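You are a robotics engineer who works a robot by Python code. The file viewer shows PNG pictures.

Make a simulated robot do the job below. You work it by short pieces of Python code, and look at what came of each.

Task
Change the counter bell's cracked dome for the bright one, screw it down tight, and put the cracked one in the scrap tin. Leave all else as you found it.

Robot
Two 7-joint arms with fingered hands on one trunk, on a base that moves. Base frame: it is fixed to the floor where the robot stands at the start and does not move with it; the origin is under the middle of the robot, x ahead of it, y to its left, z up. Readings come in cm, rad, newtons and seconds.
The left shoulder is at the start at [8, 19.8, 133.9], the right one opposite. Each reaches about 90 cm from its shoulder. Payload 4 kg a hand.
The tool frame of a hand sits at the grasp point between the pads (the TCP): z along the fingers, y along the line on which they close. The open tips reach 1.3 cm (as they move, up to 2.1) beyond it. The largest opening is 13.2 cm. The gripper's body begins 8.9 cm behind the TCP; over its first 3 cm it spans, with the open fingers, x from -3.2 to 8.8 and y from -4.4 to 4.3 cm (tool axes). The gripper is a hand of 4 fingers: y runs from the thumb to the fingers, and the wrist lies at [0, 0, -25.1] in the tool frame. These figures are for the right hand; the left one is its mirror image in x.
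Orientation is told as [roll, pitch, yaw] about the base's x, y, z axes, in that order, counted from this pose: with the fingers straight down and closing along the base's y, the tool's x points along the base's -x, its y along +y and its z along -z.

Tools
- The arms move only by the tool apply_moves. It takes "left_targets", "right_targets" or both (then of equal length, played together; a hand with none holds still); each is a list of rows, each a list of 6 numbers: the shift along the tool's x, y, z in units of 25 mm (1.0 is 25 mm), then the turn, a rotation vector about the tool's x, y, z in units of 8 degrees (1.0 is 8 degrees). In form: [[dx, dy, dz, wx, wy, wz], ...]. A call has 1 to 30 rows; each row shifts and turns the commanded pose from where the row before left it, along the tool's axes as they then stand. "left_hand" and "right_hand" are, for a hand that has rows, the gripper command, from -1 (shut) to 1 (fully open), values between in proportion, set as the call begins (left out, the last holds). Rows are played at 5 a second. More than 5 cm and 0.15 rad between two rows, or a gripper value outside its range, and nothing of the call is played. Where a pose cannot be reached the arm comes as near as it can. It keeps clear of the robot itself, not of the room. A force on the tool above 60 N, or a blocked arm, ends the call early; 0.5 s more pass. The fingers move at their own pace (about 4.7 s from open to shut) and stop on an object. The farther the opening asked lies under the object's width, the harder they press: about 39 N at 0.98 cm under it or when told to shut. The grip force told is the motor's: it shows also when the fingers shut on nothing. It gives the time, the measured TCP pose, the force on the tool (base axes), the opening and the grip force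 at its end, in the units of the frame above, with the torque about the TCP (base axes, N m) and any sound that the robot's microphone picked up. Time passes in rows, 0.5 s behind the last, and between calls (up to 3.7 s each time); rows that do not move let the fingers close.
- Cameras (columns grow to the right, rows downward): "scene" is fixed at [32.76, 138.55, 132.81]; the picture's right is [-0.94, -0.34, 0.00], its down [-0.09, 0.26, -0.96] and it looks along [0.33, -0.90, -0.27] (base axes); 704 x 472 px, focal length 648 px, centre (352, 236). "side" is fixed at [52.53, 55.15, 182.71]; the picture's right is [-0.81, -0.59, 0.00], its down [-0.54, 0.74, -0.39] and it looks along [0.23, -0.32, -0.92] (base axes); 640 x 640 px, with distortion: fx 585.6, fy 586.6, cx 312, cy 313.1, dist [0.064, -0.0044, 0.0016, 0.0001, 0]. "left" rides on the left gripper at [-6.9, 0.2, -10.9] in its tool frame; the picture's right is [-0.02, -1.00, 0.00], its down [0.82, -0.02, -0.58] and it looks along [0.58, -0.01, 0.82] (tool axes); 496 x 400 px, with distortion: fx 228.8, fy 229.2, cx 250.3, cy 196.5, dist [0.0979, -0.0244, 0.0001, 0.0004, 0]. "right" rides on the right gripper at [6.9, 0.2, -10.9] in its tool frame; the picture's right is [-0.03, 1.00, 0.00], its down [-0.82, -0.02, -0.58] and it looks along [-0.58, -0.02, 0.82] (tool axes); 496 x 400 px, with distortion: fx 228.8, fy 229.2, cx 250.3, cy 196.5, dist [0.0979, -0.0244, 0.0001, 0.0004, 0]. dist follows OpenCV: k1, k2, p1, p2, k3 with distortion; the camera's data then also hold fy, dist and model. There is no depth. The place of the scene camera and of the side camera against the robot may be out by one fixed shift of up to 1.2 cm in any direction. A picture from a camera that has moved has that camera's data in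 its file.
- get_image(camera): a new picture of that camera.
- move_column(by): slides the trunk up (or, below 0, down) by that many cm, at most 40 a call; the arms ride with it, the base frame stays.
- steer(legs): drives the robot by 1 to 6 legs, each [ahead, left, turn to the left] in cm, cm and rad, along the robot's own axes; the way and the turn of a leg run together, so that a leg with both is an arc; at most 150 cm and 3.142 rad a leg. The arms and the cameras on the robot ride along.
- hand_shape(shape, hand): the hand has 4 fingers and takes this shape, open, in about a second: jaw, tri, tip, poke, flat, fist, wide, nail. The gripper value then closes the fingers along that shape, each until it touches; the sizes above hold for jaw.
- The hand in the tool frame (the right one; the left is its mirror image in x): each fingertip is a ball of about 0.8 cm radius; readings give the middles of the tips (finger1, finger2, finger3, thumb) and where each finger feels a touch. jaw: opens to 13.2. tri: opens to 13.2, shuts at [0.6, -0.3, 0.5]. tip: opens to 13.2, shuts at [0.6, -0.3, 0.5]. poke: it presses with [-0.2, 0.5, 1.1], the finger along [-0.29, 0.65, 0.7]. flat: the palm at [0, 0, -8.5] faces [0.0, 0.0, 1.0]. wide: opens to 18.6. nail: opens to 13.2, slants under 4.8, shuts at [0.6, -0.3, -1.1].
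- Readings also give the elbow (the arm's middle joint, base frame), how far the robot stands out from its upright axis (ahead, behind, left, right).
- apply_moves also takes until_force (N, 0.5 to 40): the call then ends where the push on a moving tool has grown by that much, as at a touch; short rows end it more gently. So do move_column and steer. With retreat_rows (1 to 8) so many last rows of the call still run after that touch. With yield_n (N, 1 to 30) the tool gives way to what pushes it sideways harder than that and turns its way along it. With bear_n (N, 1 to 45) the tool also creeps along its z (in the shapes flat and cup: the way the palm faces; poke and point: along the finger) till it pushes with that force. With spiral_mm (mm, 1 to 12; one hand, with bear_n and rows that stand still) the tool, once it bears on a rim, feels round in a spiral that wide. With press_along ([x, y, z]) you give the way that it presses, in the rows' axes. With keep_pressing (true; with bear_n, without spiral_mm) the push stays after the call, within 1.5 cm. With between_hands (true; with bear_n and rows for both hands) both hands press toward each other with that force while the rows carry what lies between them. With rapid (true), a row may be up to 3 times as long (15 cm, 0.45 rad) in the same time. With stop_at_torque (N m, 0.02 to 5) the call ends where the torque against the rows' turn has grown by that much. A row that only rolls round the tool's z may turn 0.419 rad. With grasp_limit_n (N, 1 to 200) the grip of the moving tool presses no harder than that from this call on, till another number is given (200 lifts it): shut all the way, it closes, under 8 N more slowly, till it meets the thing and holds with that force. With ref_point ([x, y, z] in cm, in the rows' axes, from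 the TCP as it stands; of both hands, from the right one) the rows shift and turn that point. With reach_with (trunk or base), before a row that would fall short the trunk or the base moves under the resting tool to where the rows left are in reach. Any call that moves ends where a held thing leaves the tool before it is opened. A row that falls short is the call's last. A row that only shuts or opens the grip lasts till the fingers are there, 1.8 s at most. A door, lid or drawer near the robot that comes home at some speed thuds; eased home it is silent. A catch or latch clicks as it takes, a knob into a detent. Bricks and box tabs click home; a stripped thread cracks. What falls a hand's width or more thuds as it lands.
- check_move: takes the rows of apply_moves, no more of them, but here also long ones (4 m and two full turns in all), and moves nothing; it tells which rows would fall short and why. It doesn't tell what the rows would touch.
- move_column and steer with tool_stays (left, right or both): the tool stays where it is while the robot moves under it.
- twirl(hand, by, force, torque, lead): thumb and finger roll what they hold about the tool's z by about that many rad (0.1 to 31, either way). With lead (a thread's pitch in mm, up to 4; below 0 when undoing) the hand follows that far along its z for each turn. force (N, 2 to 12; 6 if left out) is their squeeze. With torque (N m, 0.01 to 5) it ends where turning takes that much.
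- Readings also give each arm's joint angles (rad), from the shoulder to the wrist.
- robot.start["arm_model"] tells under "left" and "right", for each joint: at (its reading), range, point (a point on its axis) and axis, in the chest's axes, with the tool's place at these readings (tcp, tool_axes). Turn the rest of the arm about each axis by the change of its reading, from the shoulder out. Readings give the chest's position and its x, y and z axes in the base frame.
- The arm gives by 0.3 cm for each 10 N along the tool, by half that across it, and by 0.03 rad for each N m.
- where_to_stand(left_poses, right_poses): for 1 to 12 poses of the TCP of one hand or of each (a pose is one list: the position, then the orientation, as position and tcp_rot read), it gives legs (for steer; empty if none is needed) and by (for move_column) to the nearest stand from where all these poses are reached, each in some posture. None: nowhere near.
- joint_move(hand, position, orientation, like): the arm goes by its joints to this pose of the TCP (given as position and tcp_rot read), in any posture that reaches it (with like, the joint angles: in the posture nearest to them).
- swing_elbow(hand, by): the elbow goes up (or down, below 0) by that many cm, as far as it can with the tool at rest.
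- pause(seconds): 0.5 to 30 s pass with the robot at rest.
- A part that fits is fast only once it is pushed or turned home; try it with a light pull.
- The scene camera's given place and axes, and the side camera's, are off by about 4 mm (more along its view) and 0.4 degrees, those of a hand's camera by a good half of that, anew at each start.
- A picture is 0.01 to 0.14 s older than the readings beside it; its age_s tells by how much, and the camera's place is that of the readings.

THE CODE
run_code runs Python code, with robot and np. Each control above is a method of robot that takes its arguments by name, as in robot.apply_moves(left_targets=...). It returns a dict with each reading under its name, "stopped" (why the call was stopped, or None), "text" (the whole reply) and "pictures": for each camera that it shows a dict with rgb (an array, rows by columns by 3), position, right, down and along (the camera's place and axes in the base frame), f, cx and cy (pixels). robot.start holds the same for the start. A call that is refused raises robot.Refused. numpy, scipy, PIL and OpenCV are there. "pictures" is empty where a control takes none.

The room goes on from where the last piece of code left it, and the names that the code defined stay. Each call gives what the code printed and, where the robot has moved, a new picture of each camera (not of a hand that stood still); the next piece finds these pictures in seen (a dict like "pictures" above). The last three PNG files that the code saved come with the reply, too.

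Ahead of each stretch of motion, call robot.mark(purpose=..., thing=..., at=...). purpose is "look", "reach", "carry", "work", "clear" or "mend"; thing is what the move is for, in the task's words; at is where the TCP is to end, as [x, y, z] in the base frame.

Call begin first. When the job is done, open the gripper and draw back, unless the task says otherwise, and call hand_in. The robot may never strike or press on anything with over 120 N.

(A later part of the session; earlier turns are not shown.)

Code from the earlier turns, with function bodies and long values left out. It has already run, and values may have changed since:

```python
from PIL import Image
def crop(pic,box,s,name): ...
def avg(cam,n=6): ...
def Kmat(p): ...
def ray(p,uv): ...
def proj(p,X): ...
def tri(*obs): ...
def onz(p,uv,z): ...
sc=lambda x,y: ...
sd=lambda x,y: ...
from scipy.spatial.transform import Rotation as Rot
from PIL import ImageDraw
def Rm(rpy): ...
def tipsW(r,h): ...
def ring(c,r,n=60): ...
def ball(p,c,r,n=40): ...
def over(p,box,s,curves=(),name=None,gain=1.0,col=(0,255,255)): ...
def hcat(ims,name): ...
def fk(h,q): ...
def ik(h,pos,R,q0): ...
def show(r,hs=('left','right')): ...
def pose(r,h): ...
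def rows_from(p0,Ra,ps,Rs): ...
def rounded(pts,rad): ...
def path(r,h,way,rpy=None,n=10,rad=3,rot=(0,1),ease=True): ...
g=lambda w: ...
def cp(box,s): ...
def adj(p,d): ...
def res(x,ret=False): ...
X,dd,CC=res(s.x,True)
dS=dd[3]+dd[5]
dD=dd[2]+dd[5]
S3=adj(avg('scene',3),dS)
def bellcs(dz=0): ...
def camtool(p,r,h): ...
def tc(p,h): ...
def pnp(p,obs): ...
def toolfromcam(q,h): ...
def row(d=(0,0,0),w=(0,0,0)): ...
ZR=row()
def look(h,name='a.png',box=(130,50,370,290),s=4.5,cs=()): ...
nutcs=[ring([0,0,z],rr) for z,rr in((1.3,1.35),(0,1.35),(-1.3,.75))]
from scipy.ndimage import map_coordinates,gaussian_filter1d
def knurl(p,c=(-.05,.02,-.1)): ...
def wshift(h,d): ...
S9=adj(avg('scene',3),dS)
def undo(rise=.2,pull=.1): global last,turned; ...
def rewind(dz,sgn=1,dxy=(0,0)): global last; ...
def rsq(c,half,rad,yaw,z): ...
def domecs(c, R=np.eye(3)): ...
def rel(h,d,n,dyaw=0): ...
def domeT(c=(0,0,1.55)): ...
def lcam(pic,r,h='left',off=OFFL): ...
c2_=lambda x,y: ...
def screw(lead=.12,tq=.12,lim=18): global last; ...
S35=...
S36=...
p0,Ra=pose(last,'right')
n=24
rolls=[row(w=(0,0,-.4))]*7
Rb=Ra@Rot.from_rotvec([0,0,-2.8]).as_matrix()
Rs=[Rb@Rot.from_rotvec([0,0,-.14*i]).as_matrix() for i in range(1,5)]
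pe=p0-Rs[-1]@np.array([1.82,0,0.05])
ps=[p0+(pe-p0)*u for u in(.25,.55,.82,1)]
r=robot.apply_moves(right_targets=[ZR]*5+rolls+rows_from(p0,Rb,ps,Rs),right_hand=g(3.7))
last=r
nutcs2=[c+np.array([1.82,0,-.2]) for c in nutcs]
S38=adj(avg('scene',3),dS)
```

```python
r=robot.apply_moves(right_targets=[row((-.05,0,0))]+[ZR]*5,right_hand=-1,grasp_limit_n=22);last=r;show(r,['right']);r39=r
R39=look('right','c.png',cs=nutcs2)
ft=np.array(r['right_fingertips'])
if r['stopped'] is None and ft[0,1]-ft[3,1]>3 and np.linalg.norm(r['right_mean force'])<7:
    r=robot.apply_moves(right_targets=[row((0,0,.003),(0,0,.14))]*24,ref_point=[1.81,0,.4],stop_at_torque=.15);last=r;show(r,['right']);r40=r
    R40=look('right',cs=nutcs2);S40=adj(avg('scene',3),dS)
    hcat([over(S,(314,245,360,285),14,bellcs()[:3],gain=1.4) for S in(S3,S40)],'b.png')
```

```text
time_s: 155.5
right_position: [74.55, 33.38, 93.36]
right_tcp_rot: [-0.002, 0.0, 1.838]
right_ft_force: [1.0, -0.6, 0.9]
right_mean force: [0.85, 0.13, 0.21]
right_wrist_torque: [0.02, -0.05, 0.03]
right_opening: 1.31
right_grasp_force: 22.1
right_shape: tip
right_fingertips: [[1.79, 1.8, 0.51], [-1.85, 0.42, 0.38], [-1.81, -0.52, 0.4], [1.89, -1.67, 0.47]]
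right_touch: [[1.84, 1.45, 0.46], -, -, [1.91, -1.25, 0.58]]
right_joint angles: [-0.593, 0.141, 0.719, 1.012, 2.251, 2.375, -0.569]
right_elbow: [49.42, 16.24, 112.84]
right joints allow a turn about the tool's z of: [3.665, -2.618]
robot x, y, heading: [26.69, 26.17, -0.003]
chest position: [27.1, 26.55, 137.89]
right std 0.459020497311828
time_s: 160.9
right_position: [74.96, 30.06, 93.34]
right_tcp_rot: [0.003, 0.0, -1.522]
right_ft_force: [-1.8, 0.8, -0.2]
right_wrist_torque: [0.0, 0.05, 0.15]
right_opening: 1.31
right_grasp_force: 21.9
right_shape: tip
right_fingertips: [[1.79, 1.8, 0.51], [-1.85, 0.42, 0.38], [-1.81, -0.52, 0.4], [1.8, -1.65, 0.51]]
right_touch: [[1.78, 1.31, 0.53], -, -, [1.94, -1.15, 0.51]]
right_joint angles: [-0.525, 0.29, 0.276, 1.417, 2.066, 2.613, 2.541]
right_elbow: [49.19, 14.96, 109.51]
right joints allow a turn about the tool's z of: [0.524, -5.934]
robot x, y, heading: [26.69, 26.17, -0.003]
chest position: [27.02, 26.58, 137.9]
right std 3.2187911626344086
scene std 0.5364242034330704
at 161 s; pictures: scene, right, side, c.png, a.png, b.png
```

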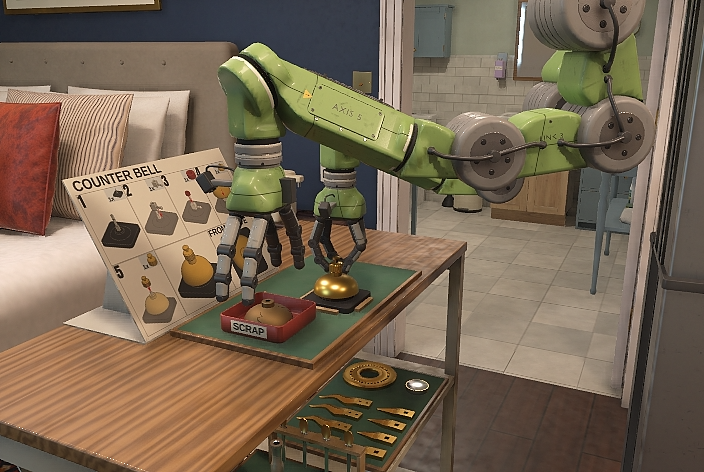

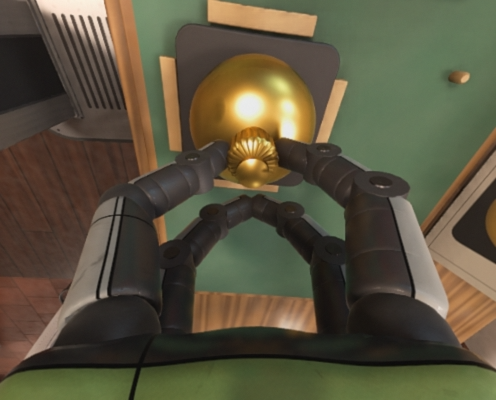

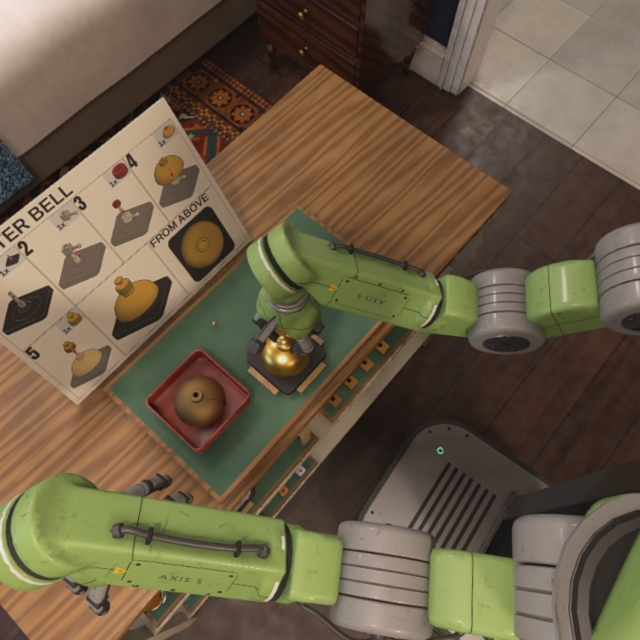

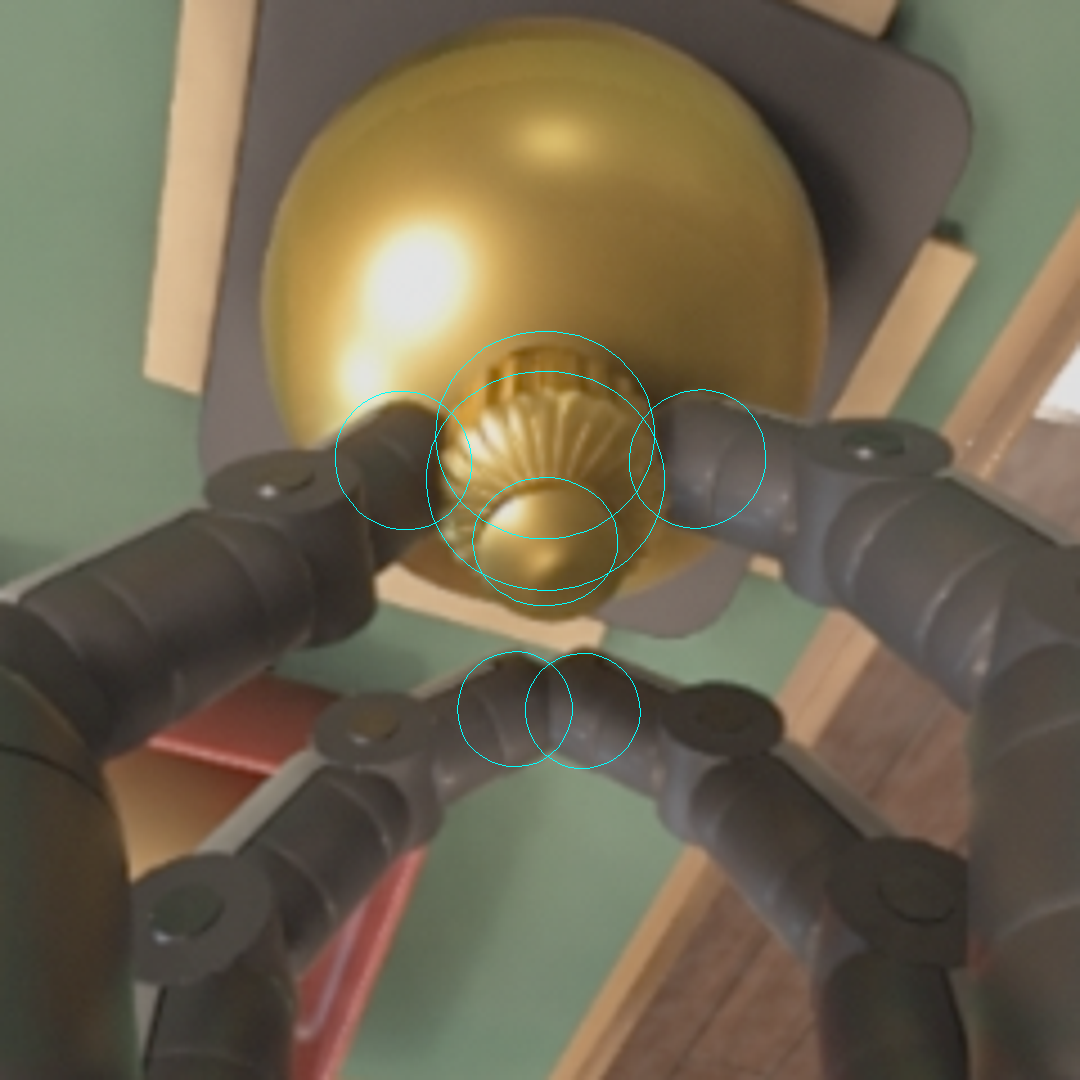

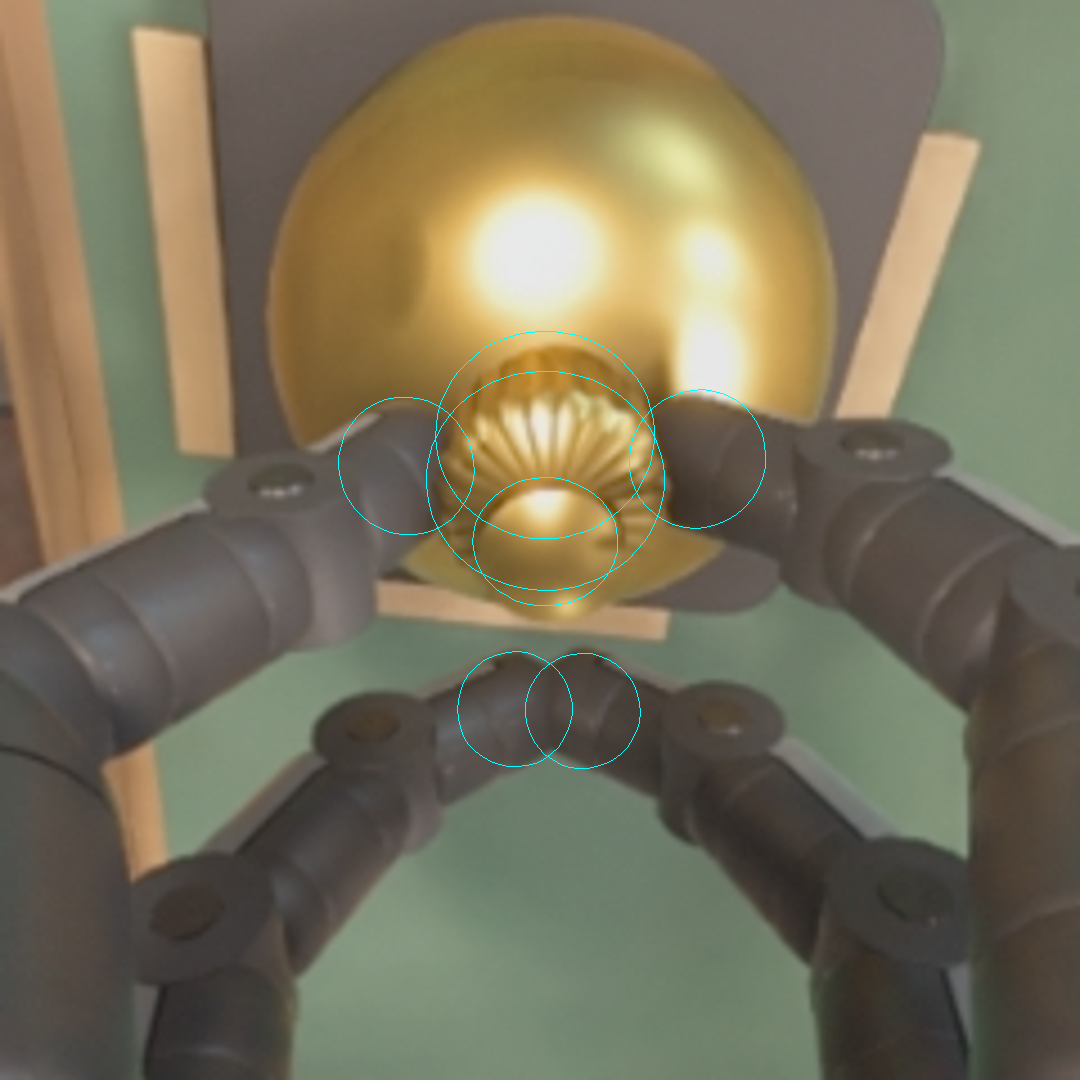

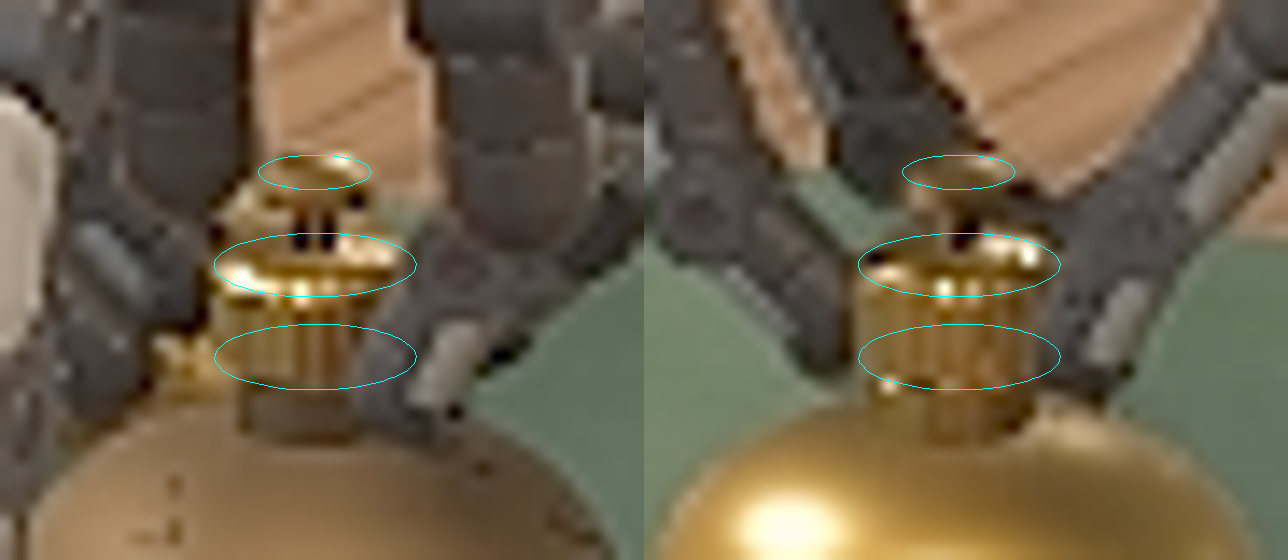

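```python
def nuttq(r):
    p,R=pose(r,'right');a=R@np.array([1.81,0,0])/100;F=np.array(r.get('right_mean force') or r['right_ft_force'])
    return r['right_wrist_torque'][2]-np.cross(a,F)[2]
print(nuttq(r40))
r=robot.apply_moves(right_targets=[row(w=(0,0,.03))]*11,ref_point=[1.81,0,.4],stop_at_torque=.09);last=r;show(r,['right']);r41=r;print(nuttq(r))
R41=avg('right',2);S41=adj(avg('scene',3),dS)
hcat([over(p,(150,0,360,210),3.4,[],gain=1.3) for p in(R40,R41)],'a.png')
hcat([over(p,(218,120,288,195),10,[],gain=1.3) for p in(R40,R41)],'b.png')
```

```text
0.11816507056689601
time_s: 164.0
right_position: [74.54, 30.03, 93.22]
right_tcp_rot: [0.003, 0.004, -1.852]
right_ft_force: [-0.8, 2.2, -0.3]
right_wrist_torque: [0.0, 0.02, 0.12]
right_opening: 1.31
right_grasp_force: 21.9
right_shape: tip
right_fingertips: [[1.79, 1.8, 0.51], [-1.85, 0.42, 0.38], [-1.81, -0.52, 0.4], [1.8, -1.65, 0.51]]
right_touch: [[1.72, 1.33, 0.58], -, -, [1.88, -1.2, 0.43]]
right_joint angles: [-0.532, 0.293, 0.236, 1.471, 2.046, 2.639, 2.857]
right_elbow: [48.8, 14.74, 108.86]
right joints allow a turn about the tool's z of: [0.175, -6.283]
robot x, y, heading: [26.69, 26.17, -0.003]
chest position: [27.08, 26.59, 137.9]
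0.09503840609506828
right std 0.6287970430107527
scene std 0.5354266286484376
at 164 s; pictures: scene, right, side, a.png, b.png
```

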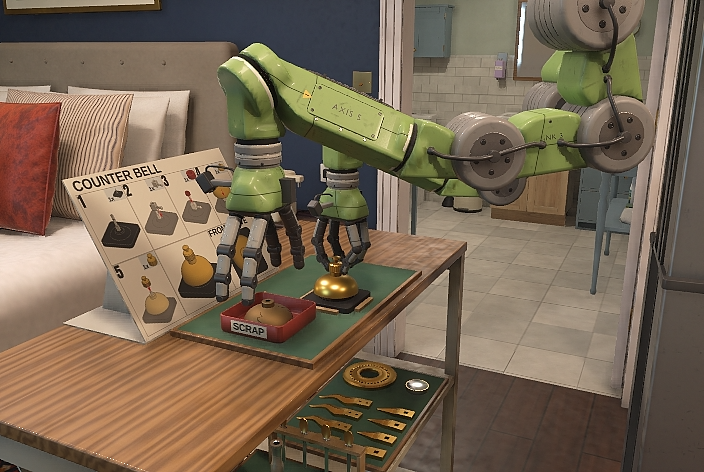

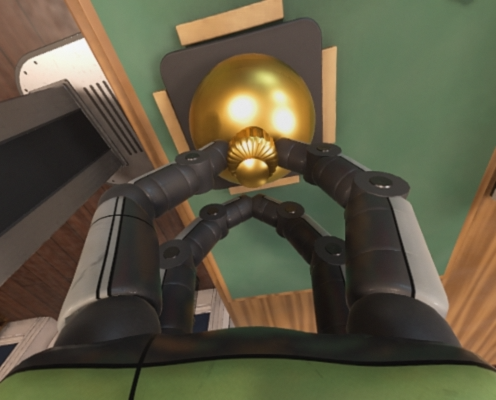

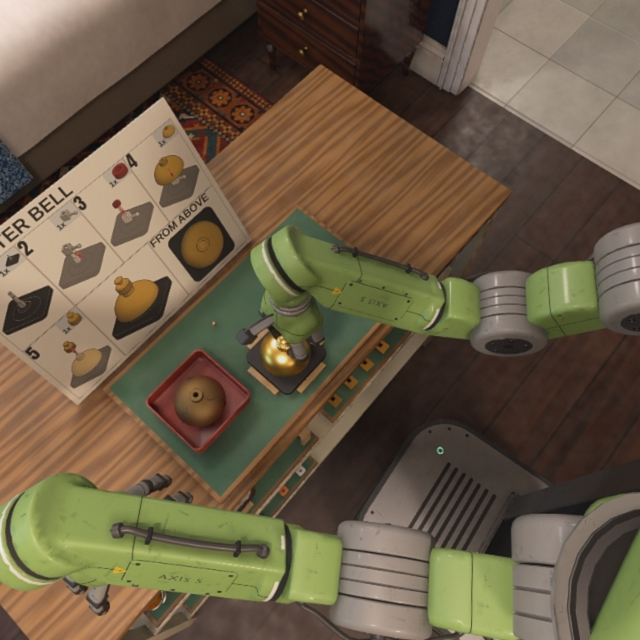

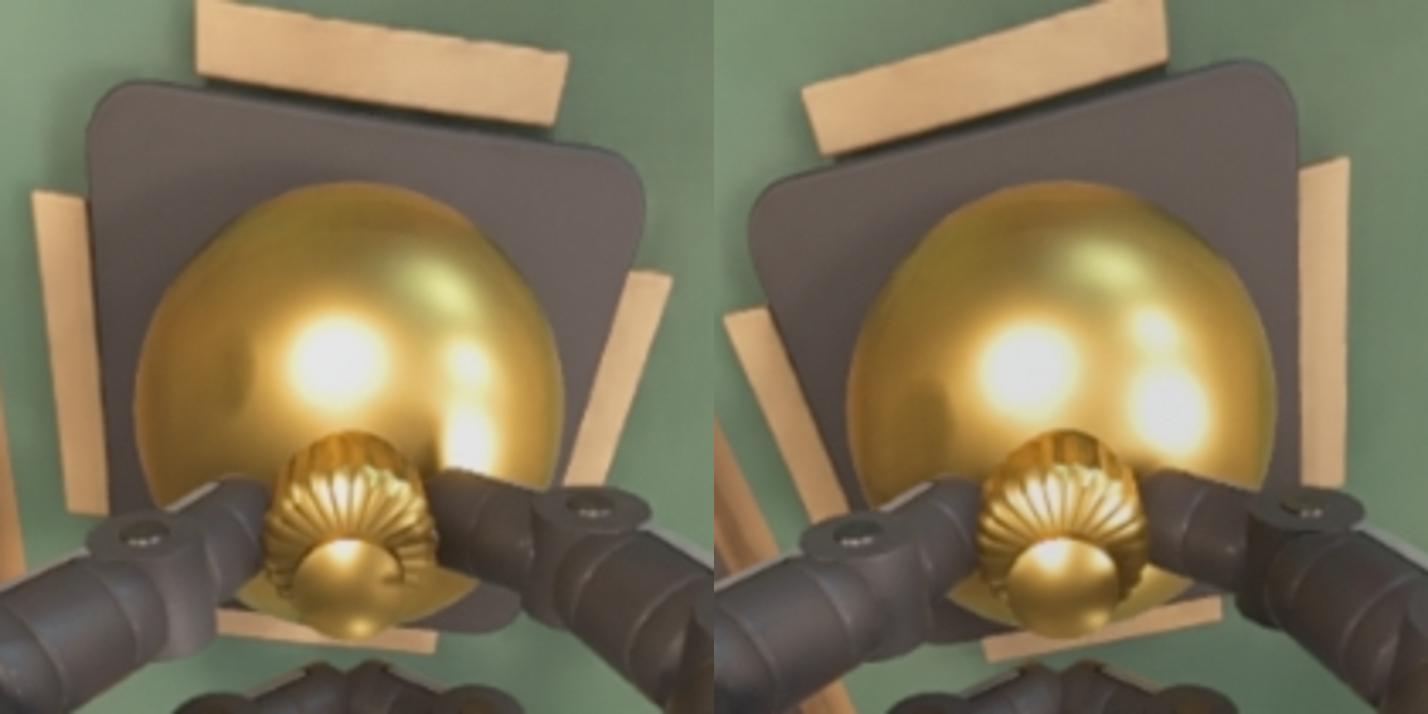

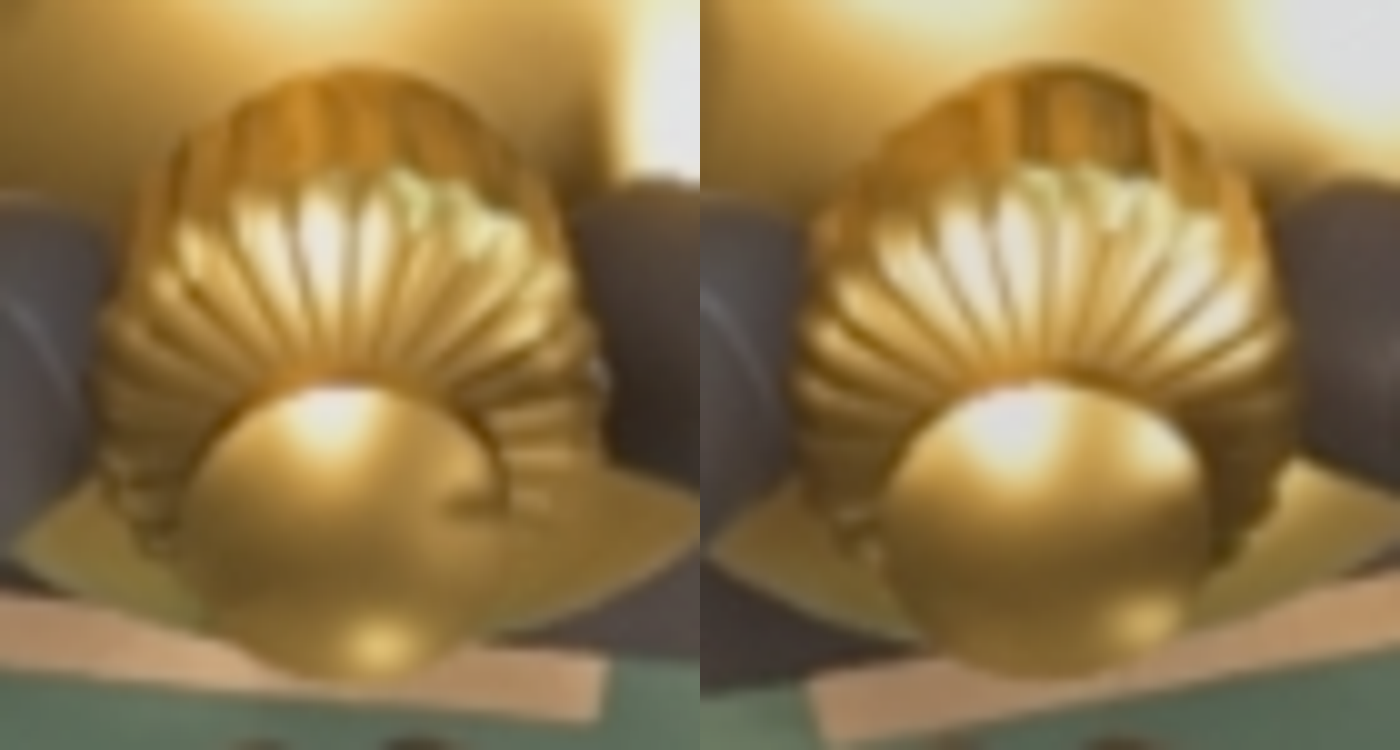

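```python
r=robot.apply_moves(right_targets=[ZR]*4+[row(w=(0,0,.022))]*6+[ZR]*2,right_hand=-1,grasp_limit_n=38,ref_point=[1.81,0,.4],stop_at_torque=.18);last=r;show(r,['right']);r42=r;print(nuttq(r))
R42=avg('right',2);S42=adj(avg('scene',3),dS)
hcat([over(p,(150,0,360,210),3.4,[],gain=1.3) for p in(R41,R42)],'a.png')
hcat([over(p,(218,120,288,195),10,[],gain=1.3) for p in(R41,R42)],'b.png')
```

```text
time_s: 168.0
right_position: [74.14, 30.19, 93.12]
right_tcp_rot: [0.001, -0.001, -1.975]
right_ft_force: [-2.5, 3.3, -0.1]
right_mean force: [-1.61, 2.13, 0.12]
right_wrist_torque: [-0.02, -0.02, 0.25]
right_opening: 1.36
right_grasp_force: 37.5
right_shape: tip
right_fingertips: [[1.87, 1.8, 0.44], [-1.85, 0.42, 0.38], [-1.83, -0.41, 0.28], [1.79, -1.66, 0.37]]
right_touch: [[1.71, 1.38, 0.38], -, -, [1.86, -1.26, 0.42]]
right_joint angles: [-0.538, 0.3, 0.222, 1.478, 2.028, 2.658, 2.971]
right_elbow: [48.93, 15.18, 108.91]
right joints allow a turn about the tool's z of: [0.0, -6.283]
robot x, y, heading: [26.69, 26.17, -0.003]
chest position: [27.07, 26.58, 137.89]
0.20804493972222346
right std 2.7420068884408604
scene std 0.5360139902643363
at 168 s; pictures: scene, right, side, a.png, b.png
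```

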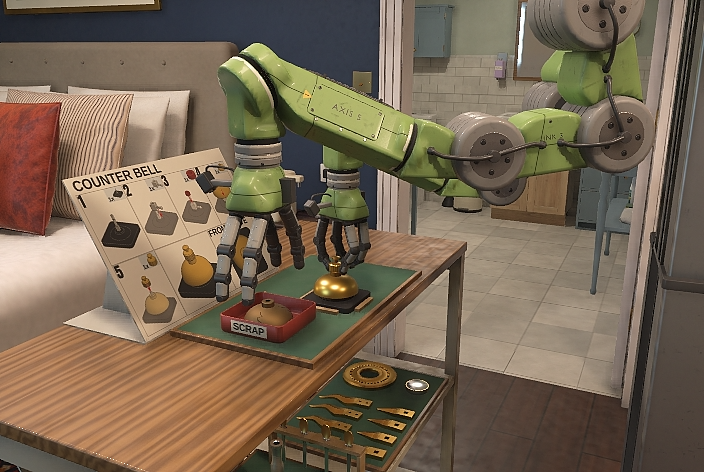

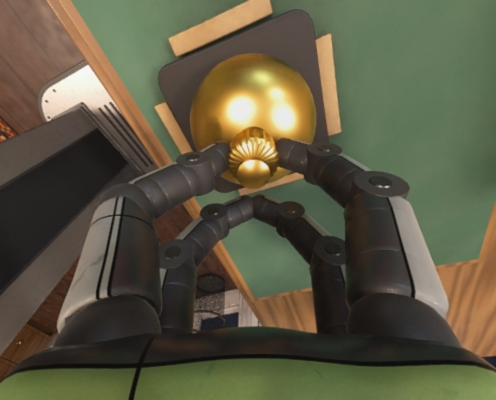

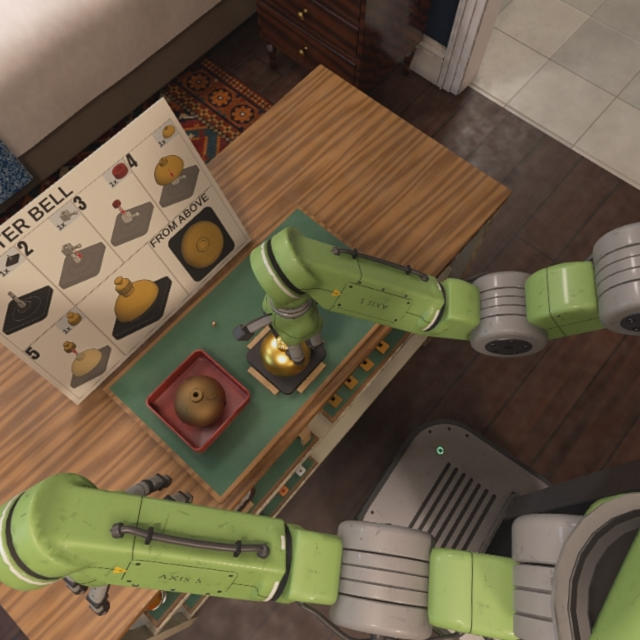

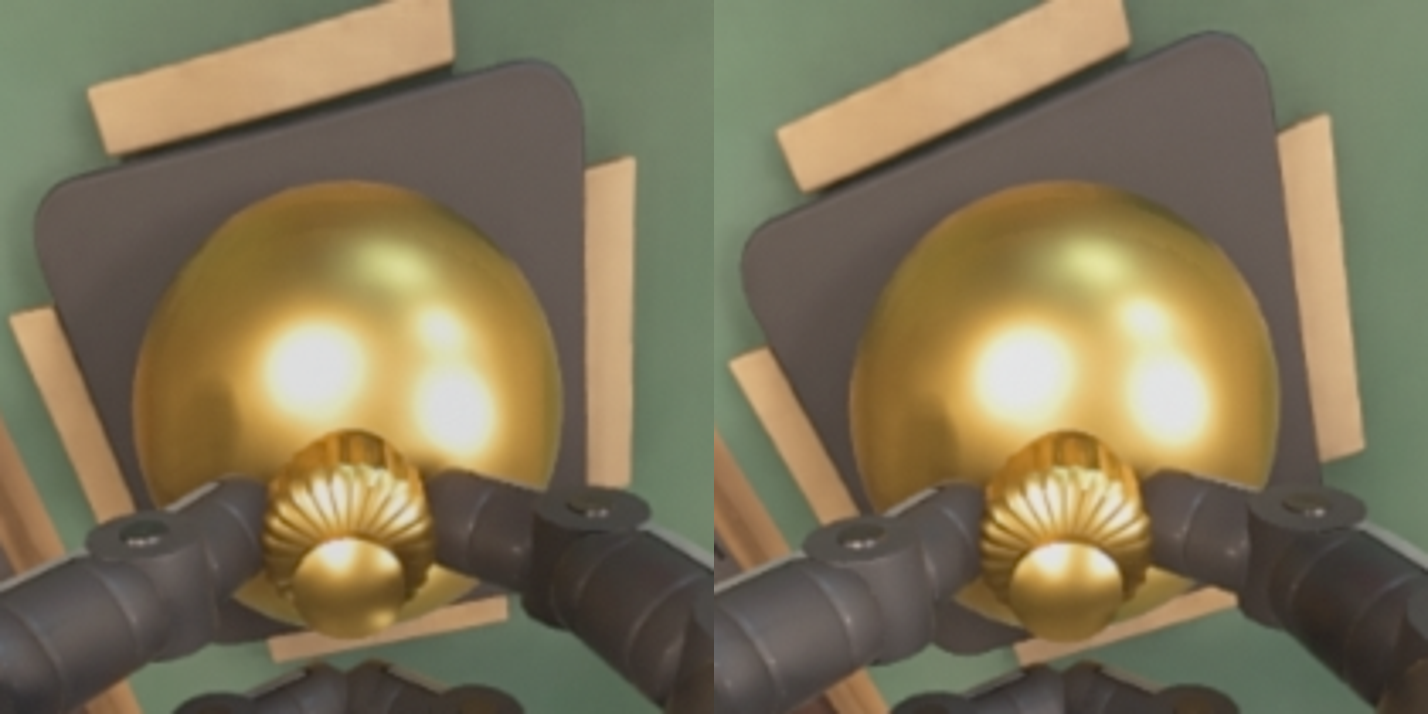

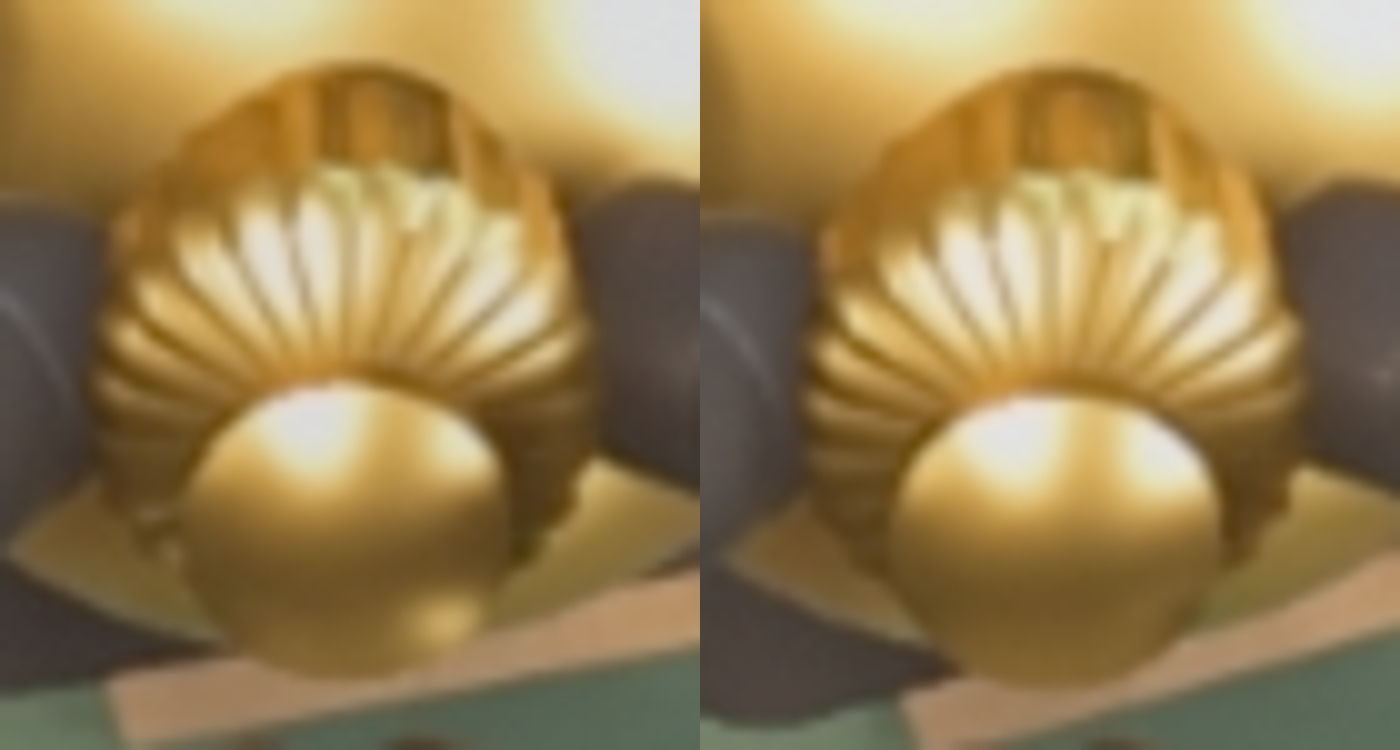

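```python
def unwrap(p,btn):
    t=tc(p,'right');c=onz(t,btn,-1.55);c[2]=-.3
    a=np.radians(np.arange(-85,85,.25));gr=p['rgb'].astype(float).mean(2);sig=0
    for rr in(.8,.9,1.0,1.1):
        uv=proj(t,c+np.c_[rr*np.cos(a),rr*np.sin(a),0*a]);v=np.log(map_coordinates(gr,[uv[:,1],uv[:,0]],order=3));sig=sig+v-gaussian_filter1d(v,20)
    return np.degrees(a),sig,c
cb=cp((218,120),10);c45=cp((130,50),4.5)
im=Image.new('RGB',(1400,900),'white');d=ImageDraw.Draw(im)
for k,(p,b) in enumerate([(R39,c45(551,553)),(R40,cb(345,532)),(R41,cb(346,530)),(R42,cb(357,541))]):
    a,sig,c=unwrap(p,b)
    ns=np.arange(16,32,.5);F=np.array([(sig*np.hanning(len(a))*np.exp(-1j*n*np.radians(a))).sum() for n in ns]);i=np.abs(F).argmax()
    mins=[a[j] for j in range(20,len(a)-20) if sig[j]==sig[j-20:j+21].min()]
    print(c,ns[i],np.round(mins,1))
    d.line([(700+8*x,110+220*k-120*y) for x,y in zip(a,sig)],fill='black')
im.save('a.png')
hcat([over(S,(320,252,354,282),14,bellcs()[:3],gain=1.4) for S in(CC['S'],S38,S42)],'b.png')
```

```text
[ 1.746  0.056 -0.3  ] 23.0 [-77.  -60.3 -43.8 -27.2 -14.5   2.2  14.8  36.5  50.3  66.   78.5]
[ 1.729  0.058 -0.3  ] 20.5 [-78.8 -63.5 -47.5 -30.5 -13.    4.2  18.   30.8  41.2  57.2  72.5]
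[ 1.74   0.063 -0.3  ] 21.0 [-80.  -64.8 -48.8 -30.8 -14.    1.5  21.5  38.8  55.   70.8]
[ 1.68   0.113 -0.3  ] 21.0 [-67.2 -51.2 -33.5 -17.   -1.5  10.2  17.8  35.   51.2  67.2]
at 168 s; pictures: a.png, b.png
```

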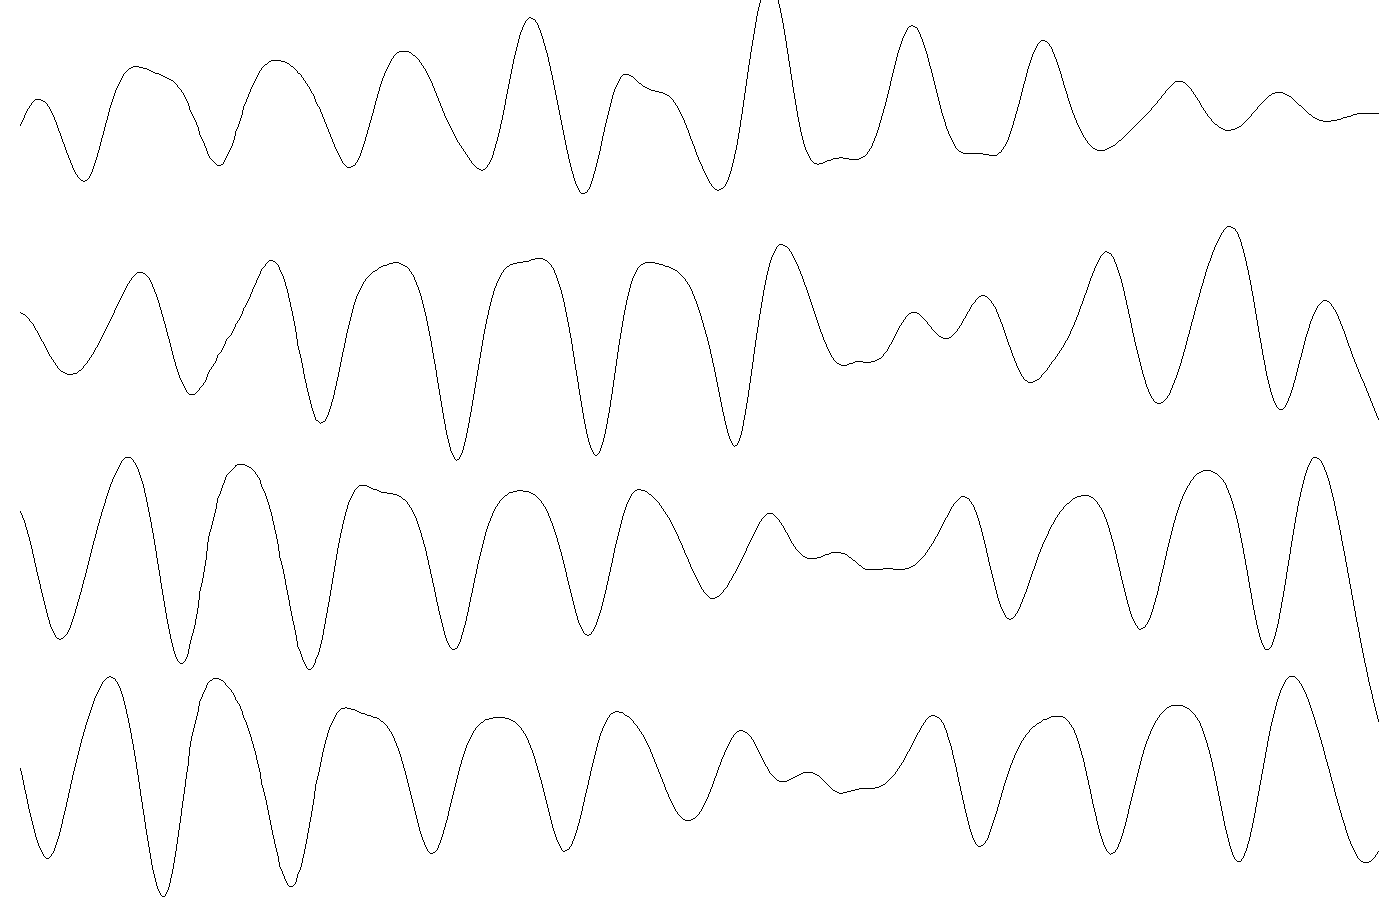

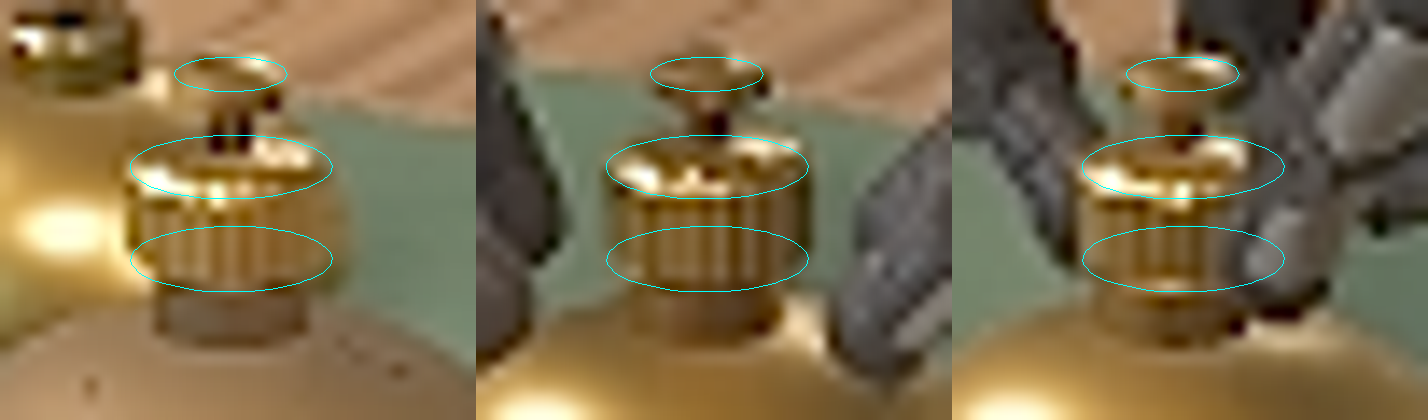

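```python
tr=[68,4,104]
robot.mark(purpose='clear',thing="the counter bell's cap nut",at=tr)
rows=[ZR]*5+path(last,'right',[np.array(last['right_position'])+[0,0,8],tr],[0,0,-1.975],n=17,rad=4)
print(robot.check_move(right_targets=rows)['text'])
r=robot.apply_moves(right_targets=rows,right_hand=1);last=r;show(r)
SF=adj(avg('scene',4),dS);DF=adj(avg('side',4),dD)
hcat([over(S,(305,245,372,318),10,bellcs(),gain=1.2) for S in(CC['S'],SF)],'a.png')
hcat([over(S,(130,220,345,465),3.3,[]) for S in(CC['D'],DF)],'b.png')
over(SF,(200,240,430,370),6,[],'c.png')
```

```text
every row is in reach
right fingertips at the last pose, as now bent (base frame): [[70.2, 4.8, 103.6], [67.5, 2.0, 103.6], [66.7, 2.3, 103.7], [67.1, 6.1, 103.6]]
time_s: 174.7
left_position: [71.84, 66.14, 103.06]
left_tcp_rot: [0.002, 0.007, 0.0]
left_ft_force: [-0.1, 0.2, -0.1]
left_wrist_torque: [0.03, -0.01, -0.01]
left_opening: 13.11
left_grasp_force: 0.1
left_shape: jaw
left_fingertips: [[-1.76, 7.42, 0.51], [1.87, 7.53, 0.54], [1.81, -7.34, 0.52], [-1.83, -7.42, 0.53]]
left_joint angles: [0.494, -0.26, 1.466, 0.777, 1.089, -2.634, 2.168]
left_elbow: [45.99, 51.63, 119.59]
right_position: [67.87, 3.73, 103.98]
right_tcp_rot: [-0.001, 0.002, -1.985]
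right_ft_force: [-0.6, 0.4, -0.5]
right_wrist_torque: [0.01, -0.06, 0.0]
right_opening: 13.19
right_grasp_force: 0.0
right_shape: tip
right_fingertips: [[1.82, 7.43, 0.56], [-1.77, 7.51, 0.52], [-1.85, -7.35, 0.56], [1.86, -7.42, 0.62]]
right_joint angles: [0.087, -0.731, 1.642, 1.138, 1.899, 2.808, 2.22]
right_elbow: [38.81, 6.11, 118.57]
right joints allow a turn about the tool's z of: [0.698, -5.236]
robot x, y, heading: [26.69, 26.17, -0.003]
chest position: [27.0, 26.35, 138.17]
scene std 0.601456463129534
side std 0.6027705957188163
at 175 s; pictures: scene, right, side, a.png, b.png, c.png
```

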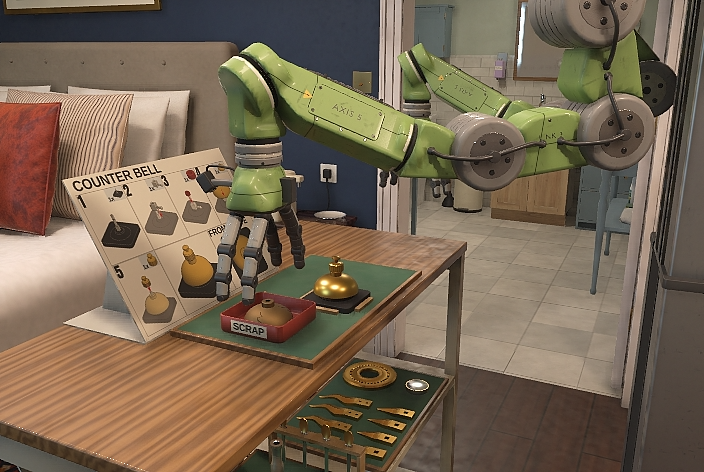

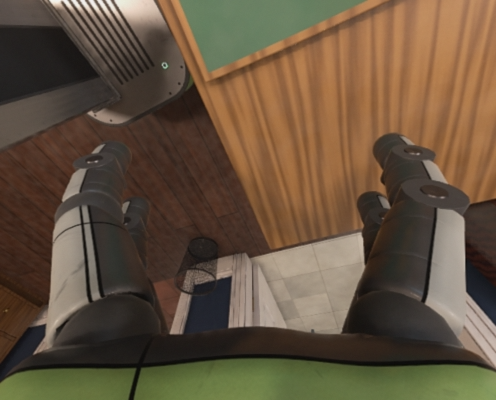

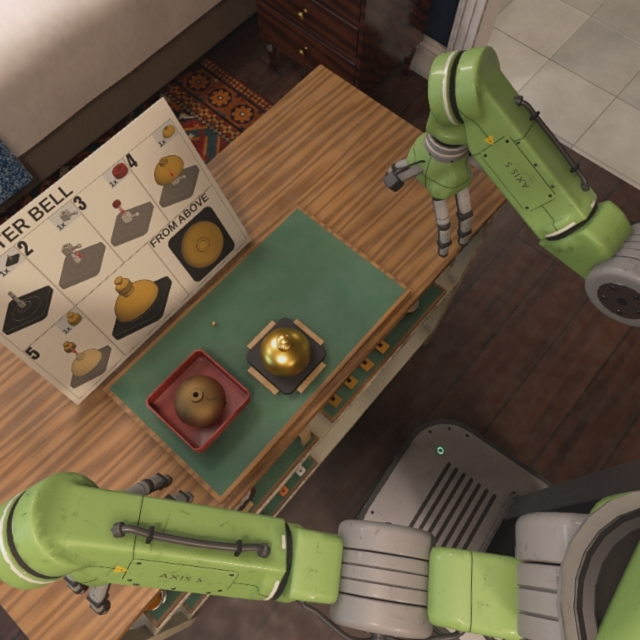

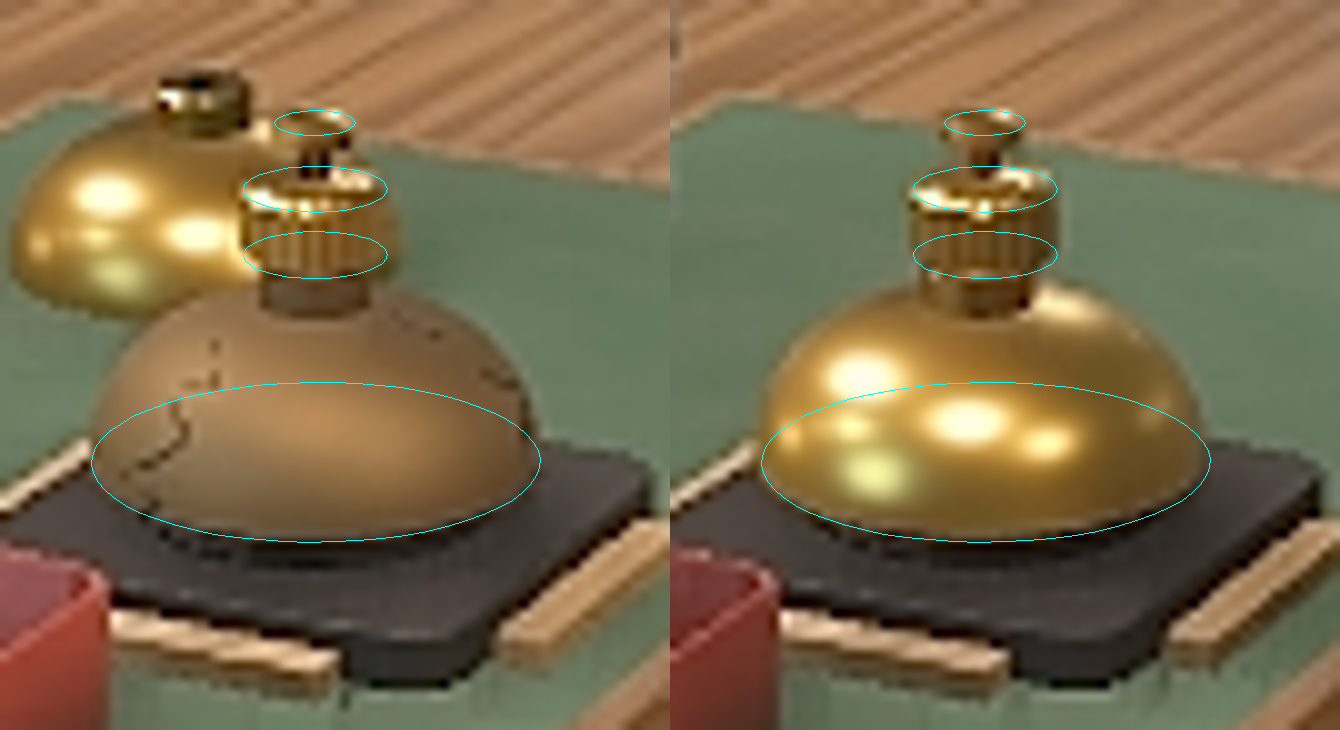

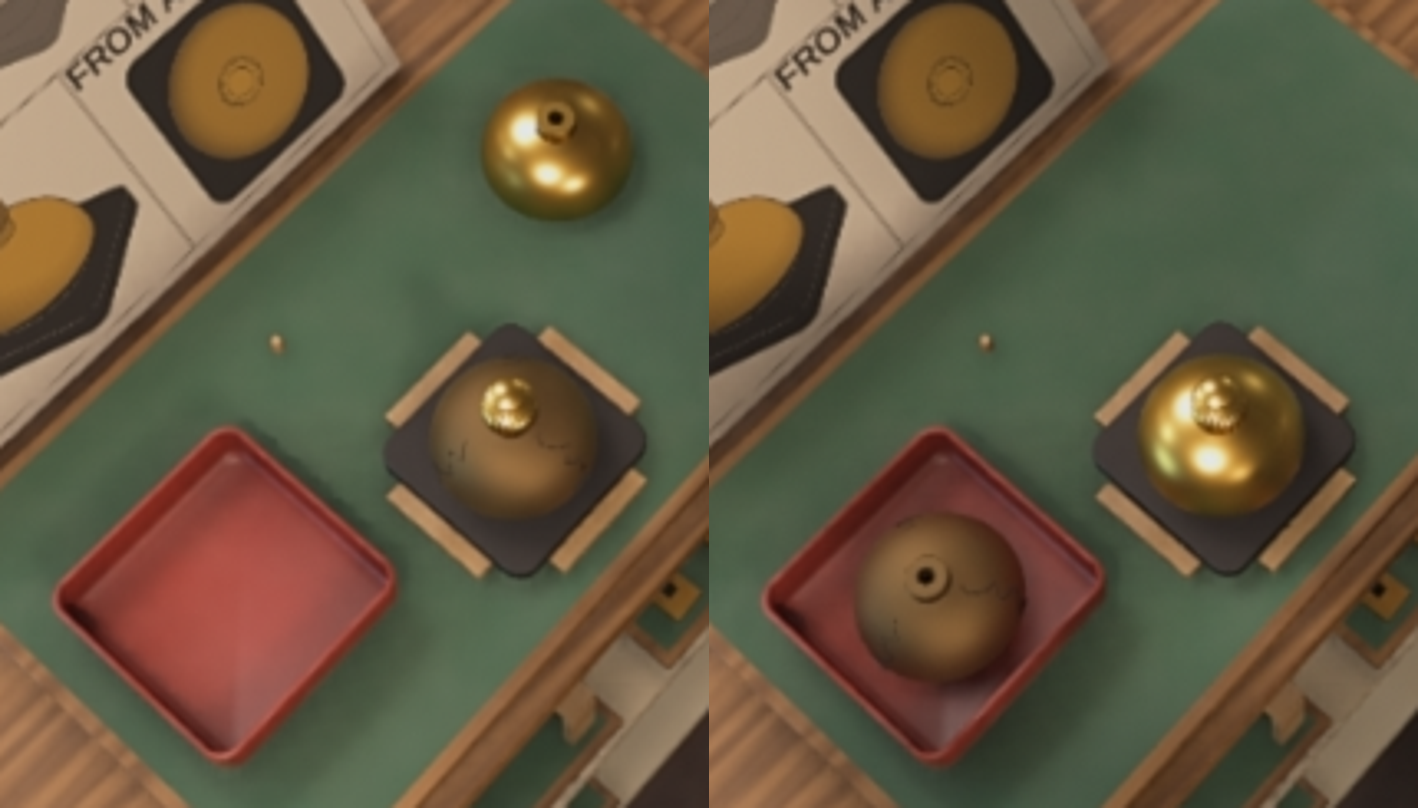

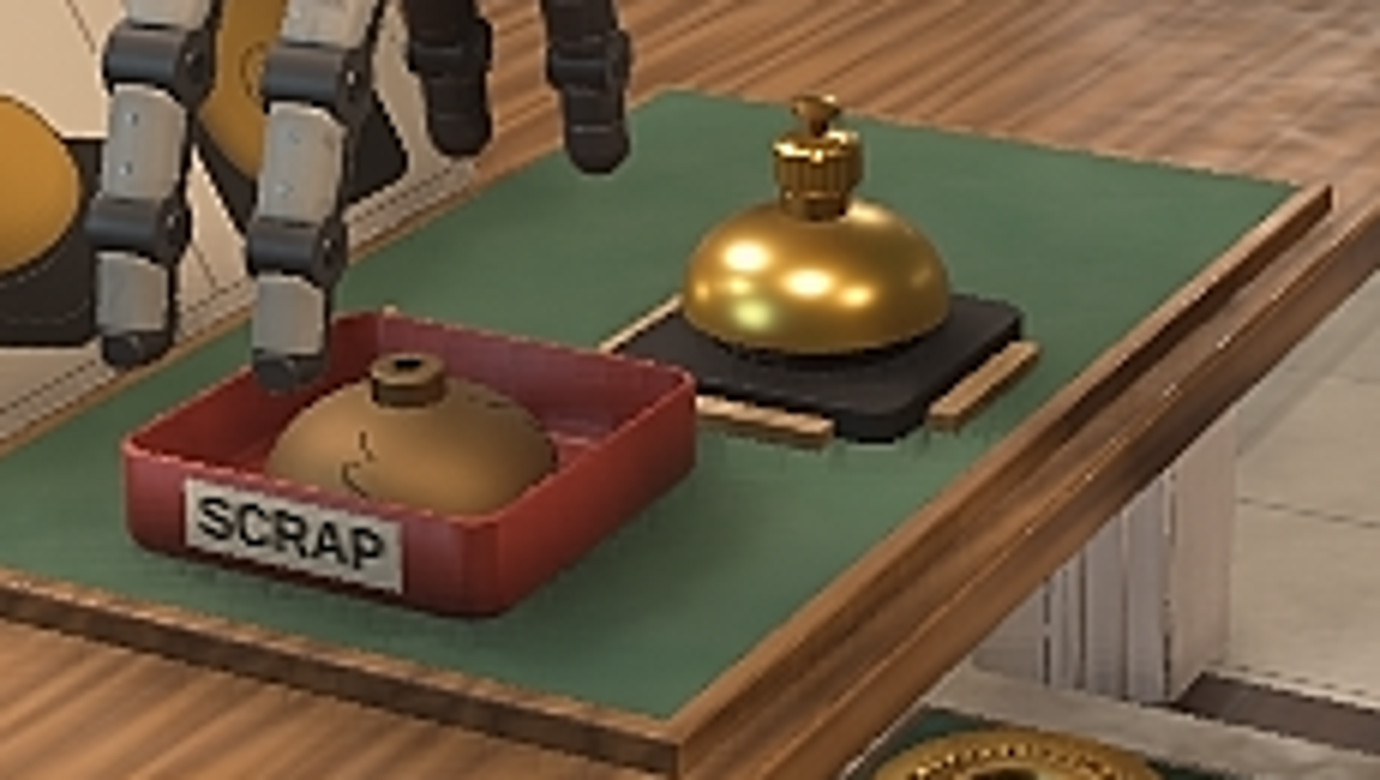

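Request:
hand_in()

```text
Handed in.
```

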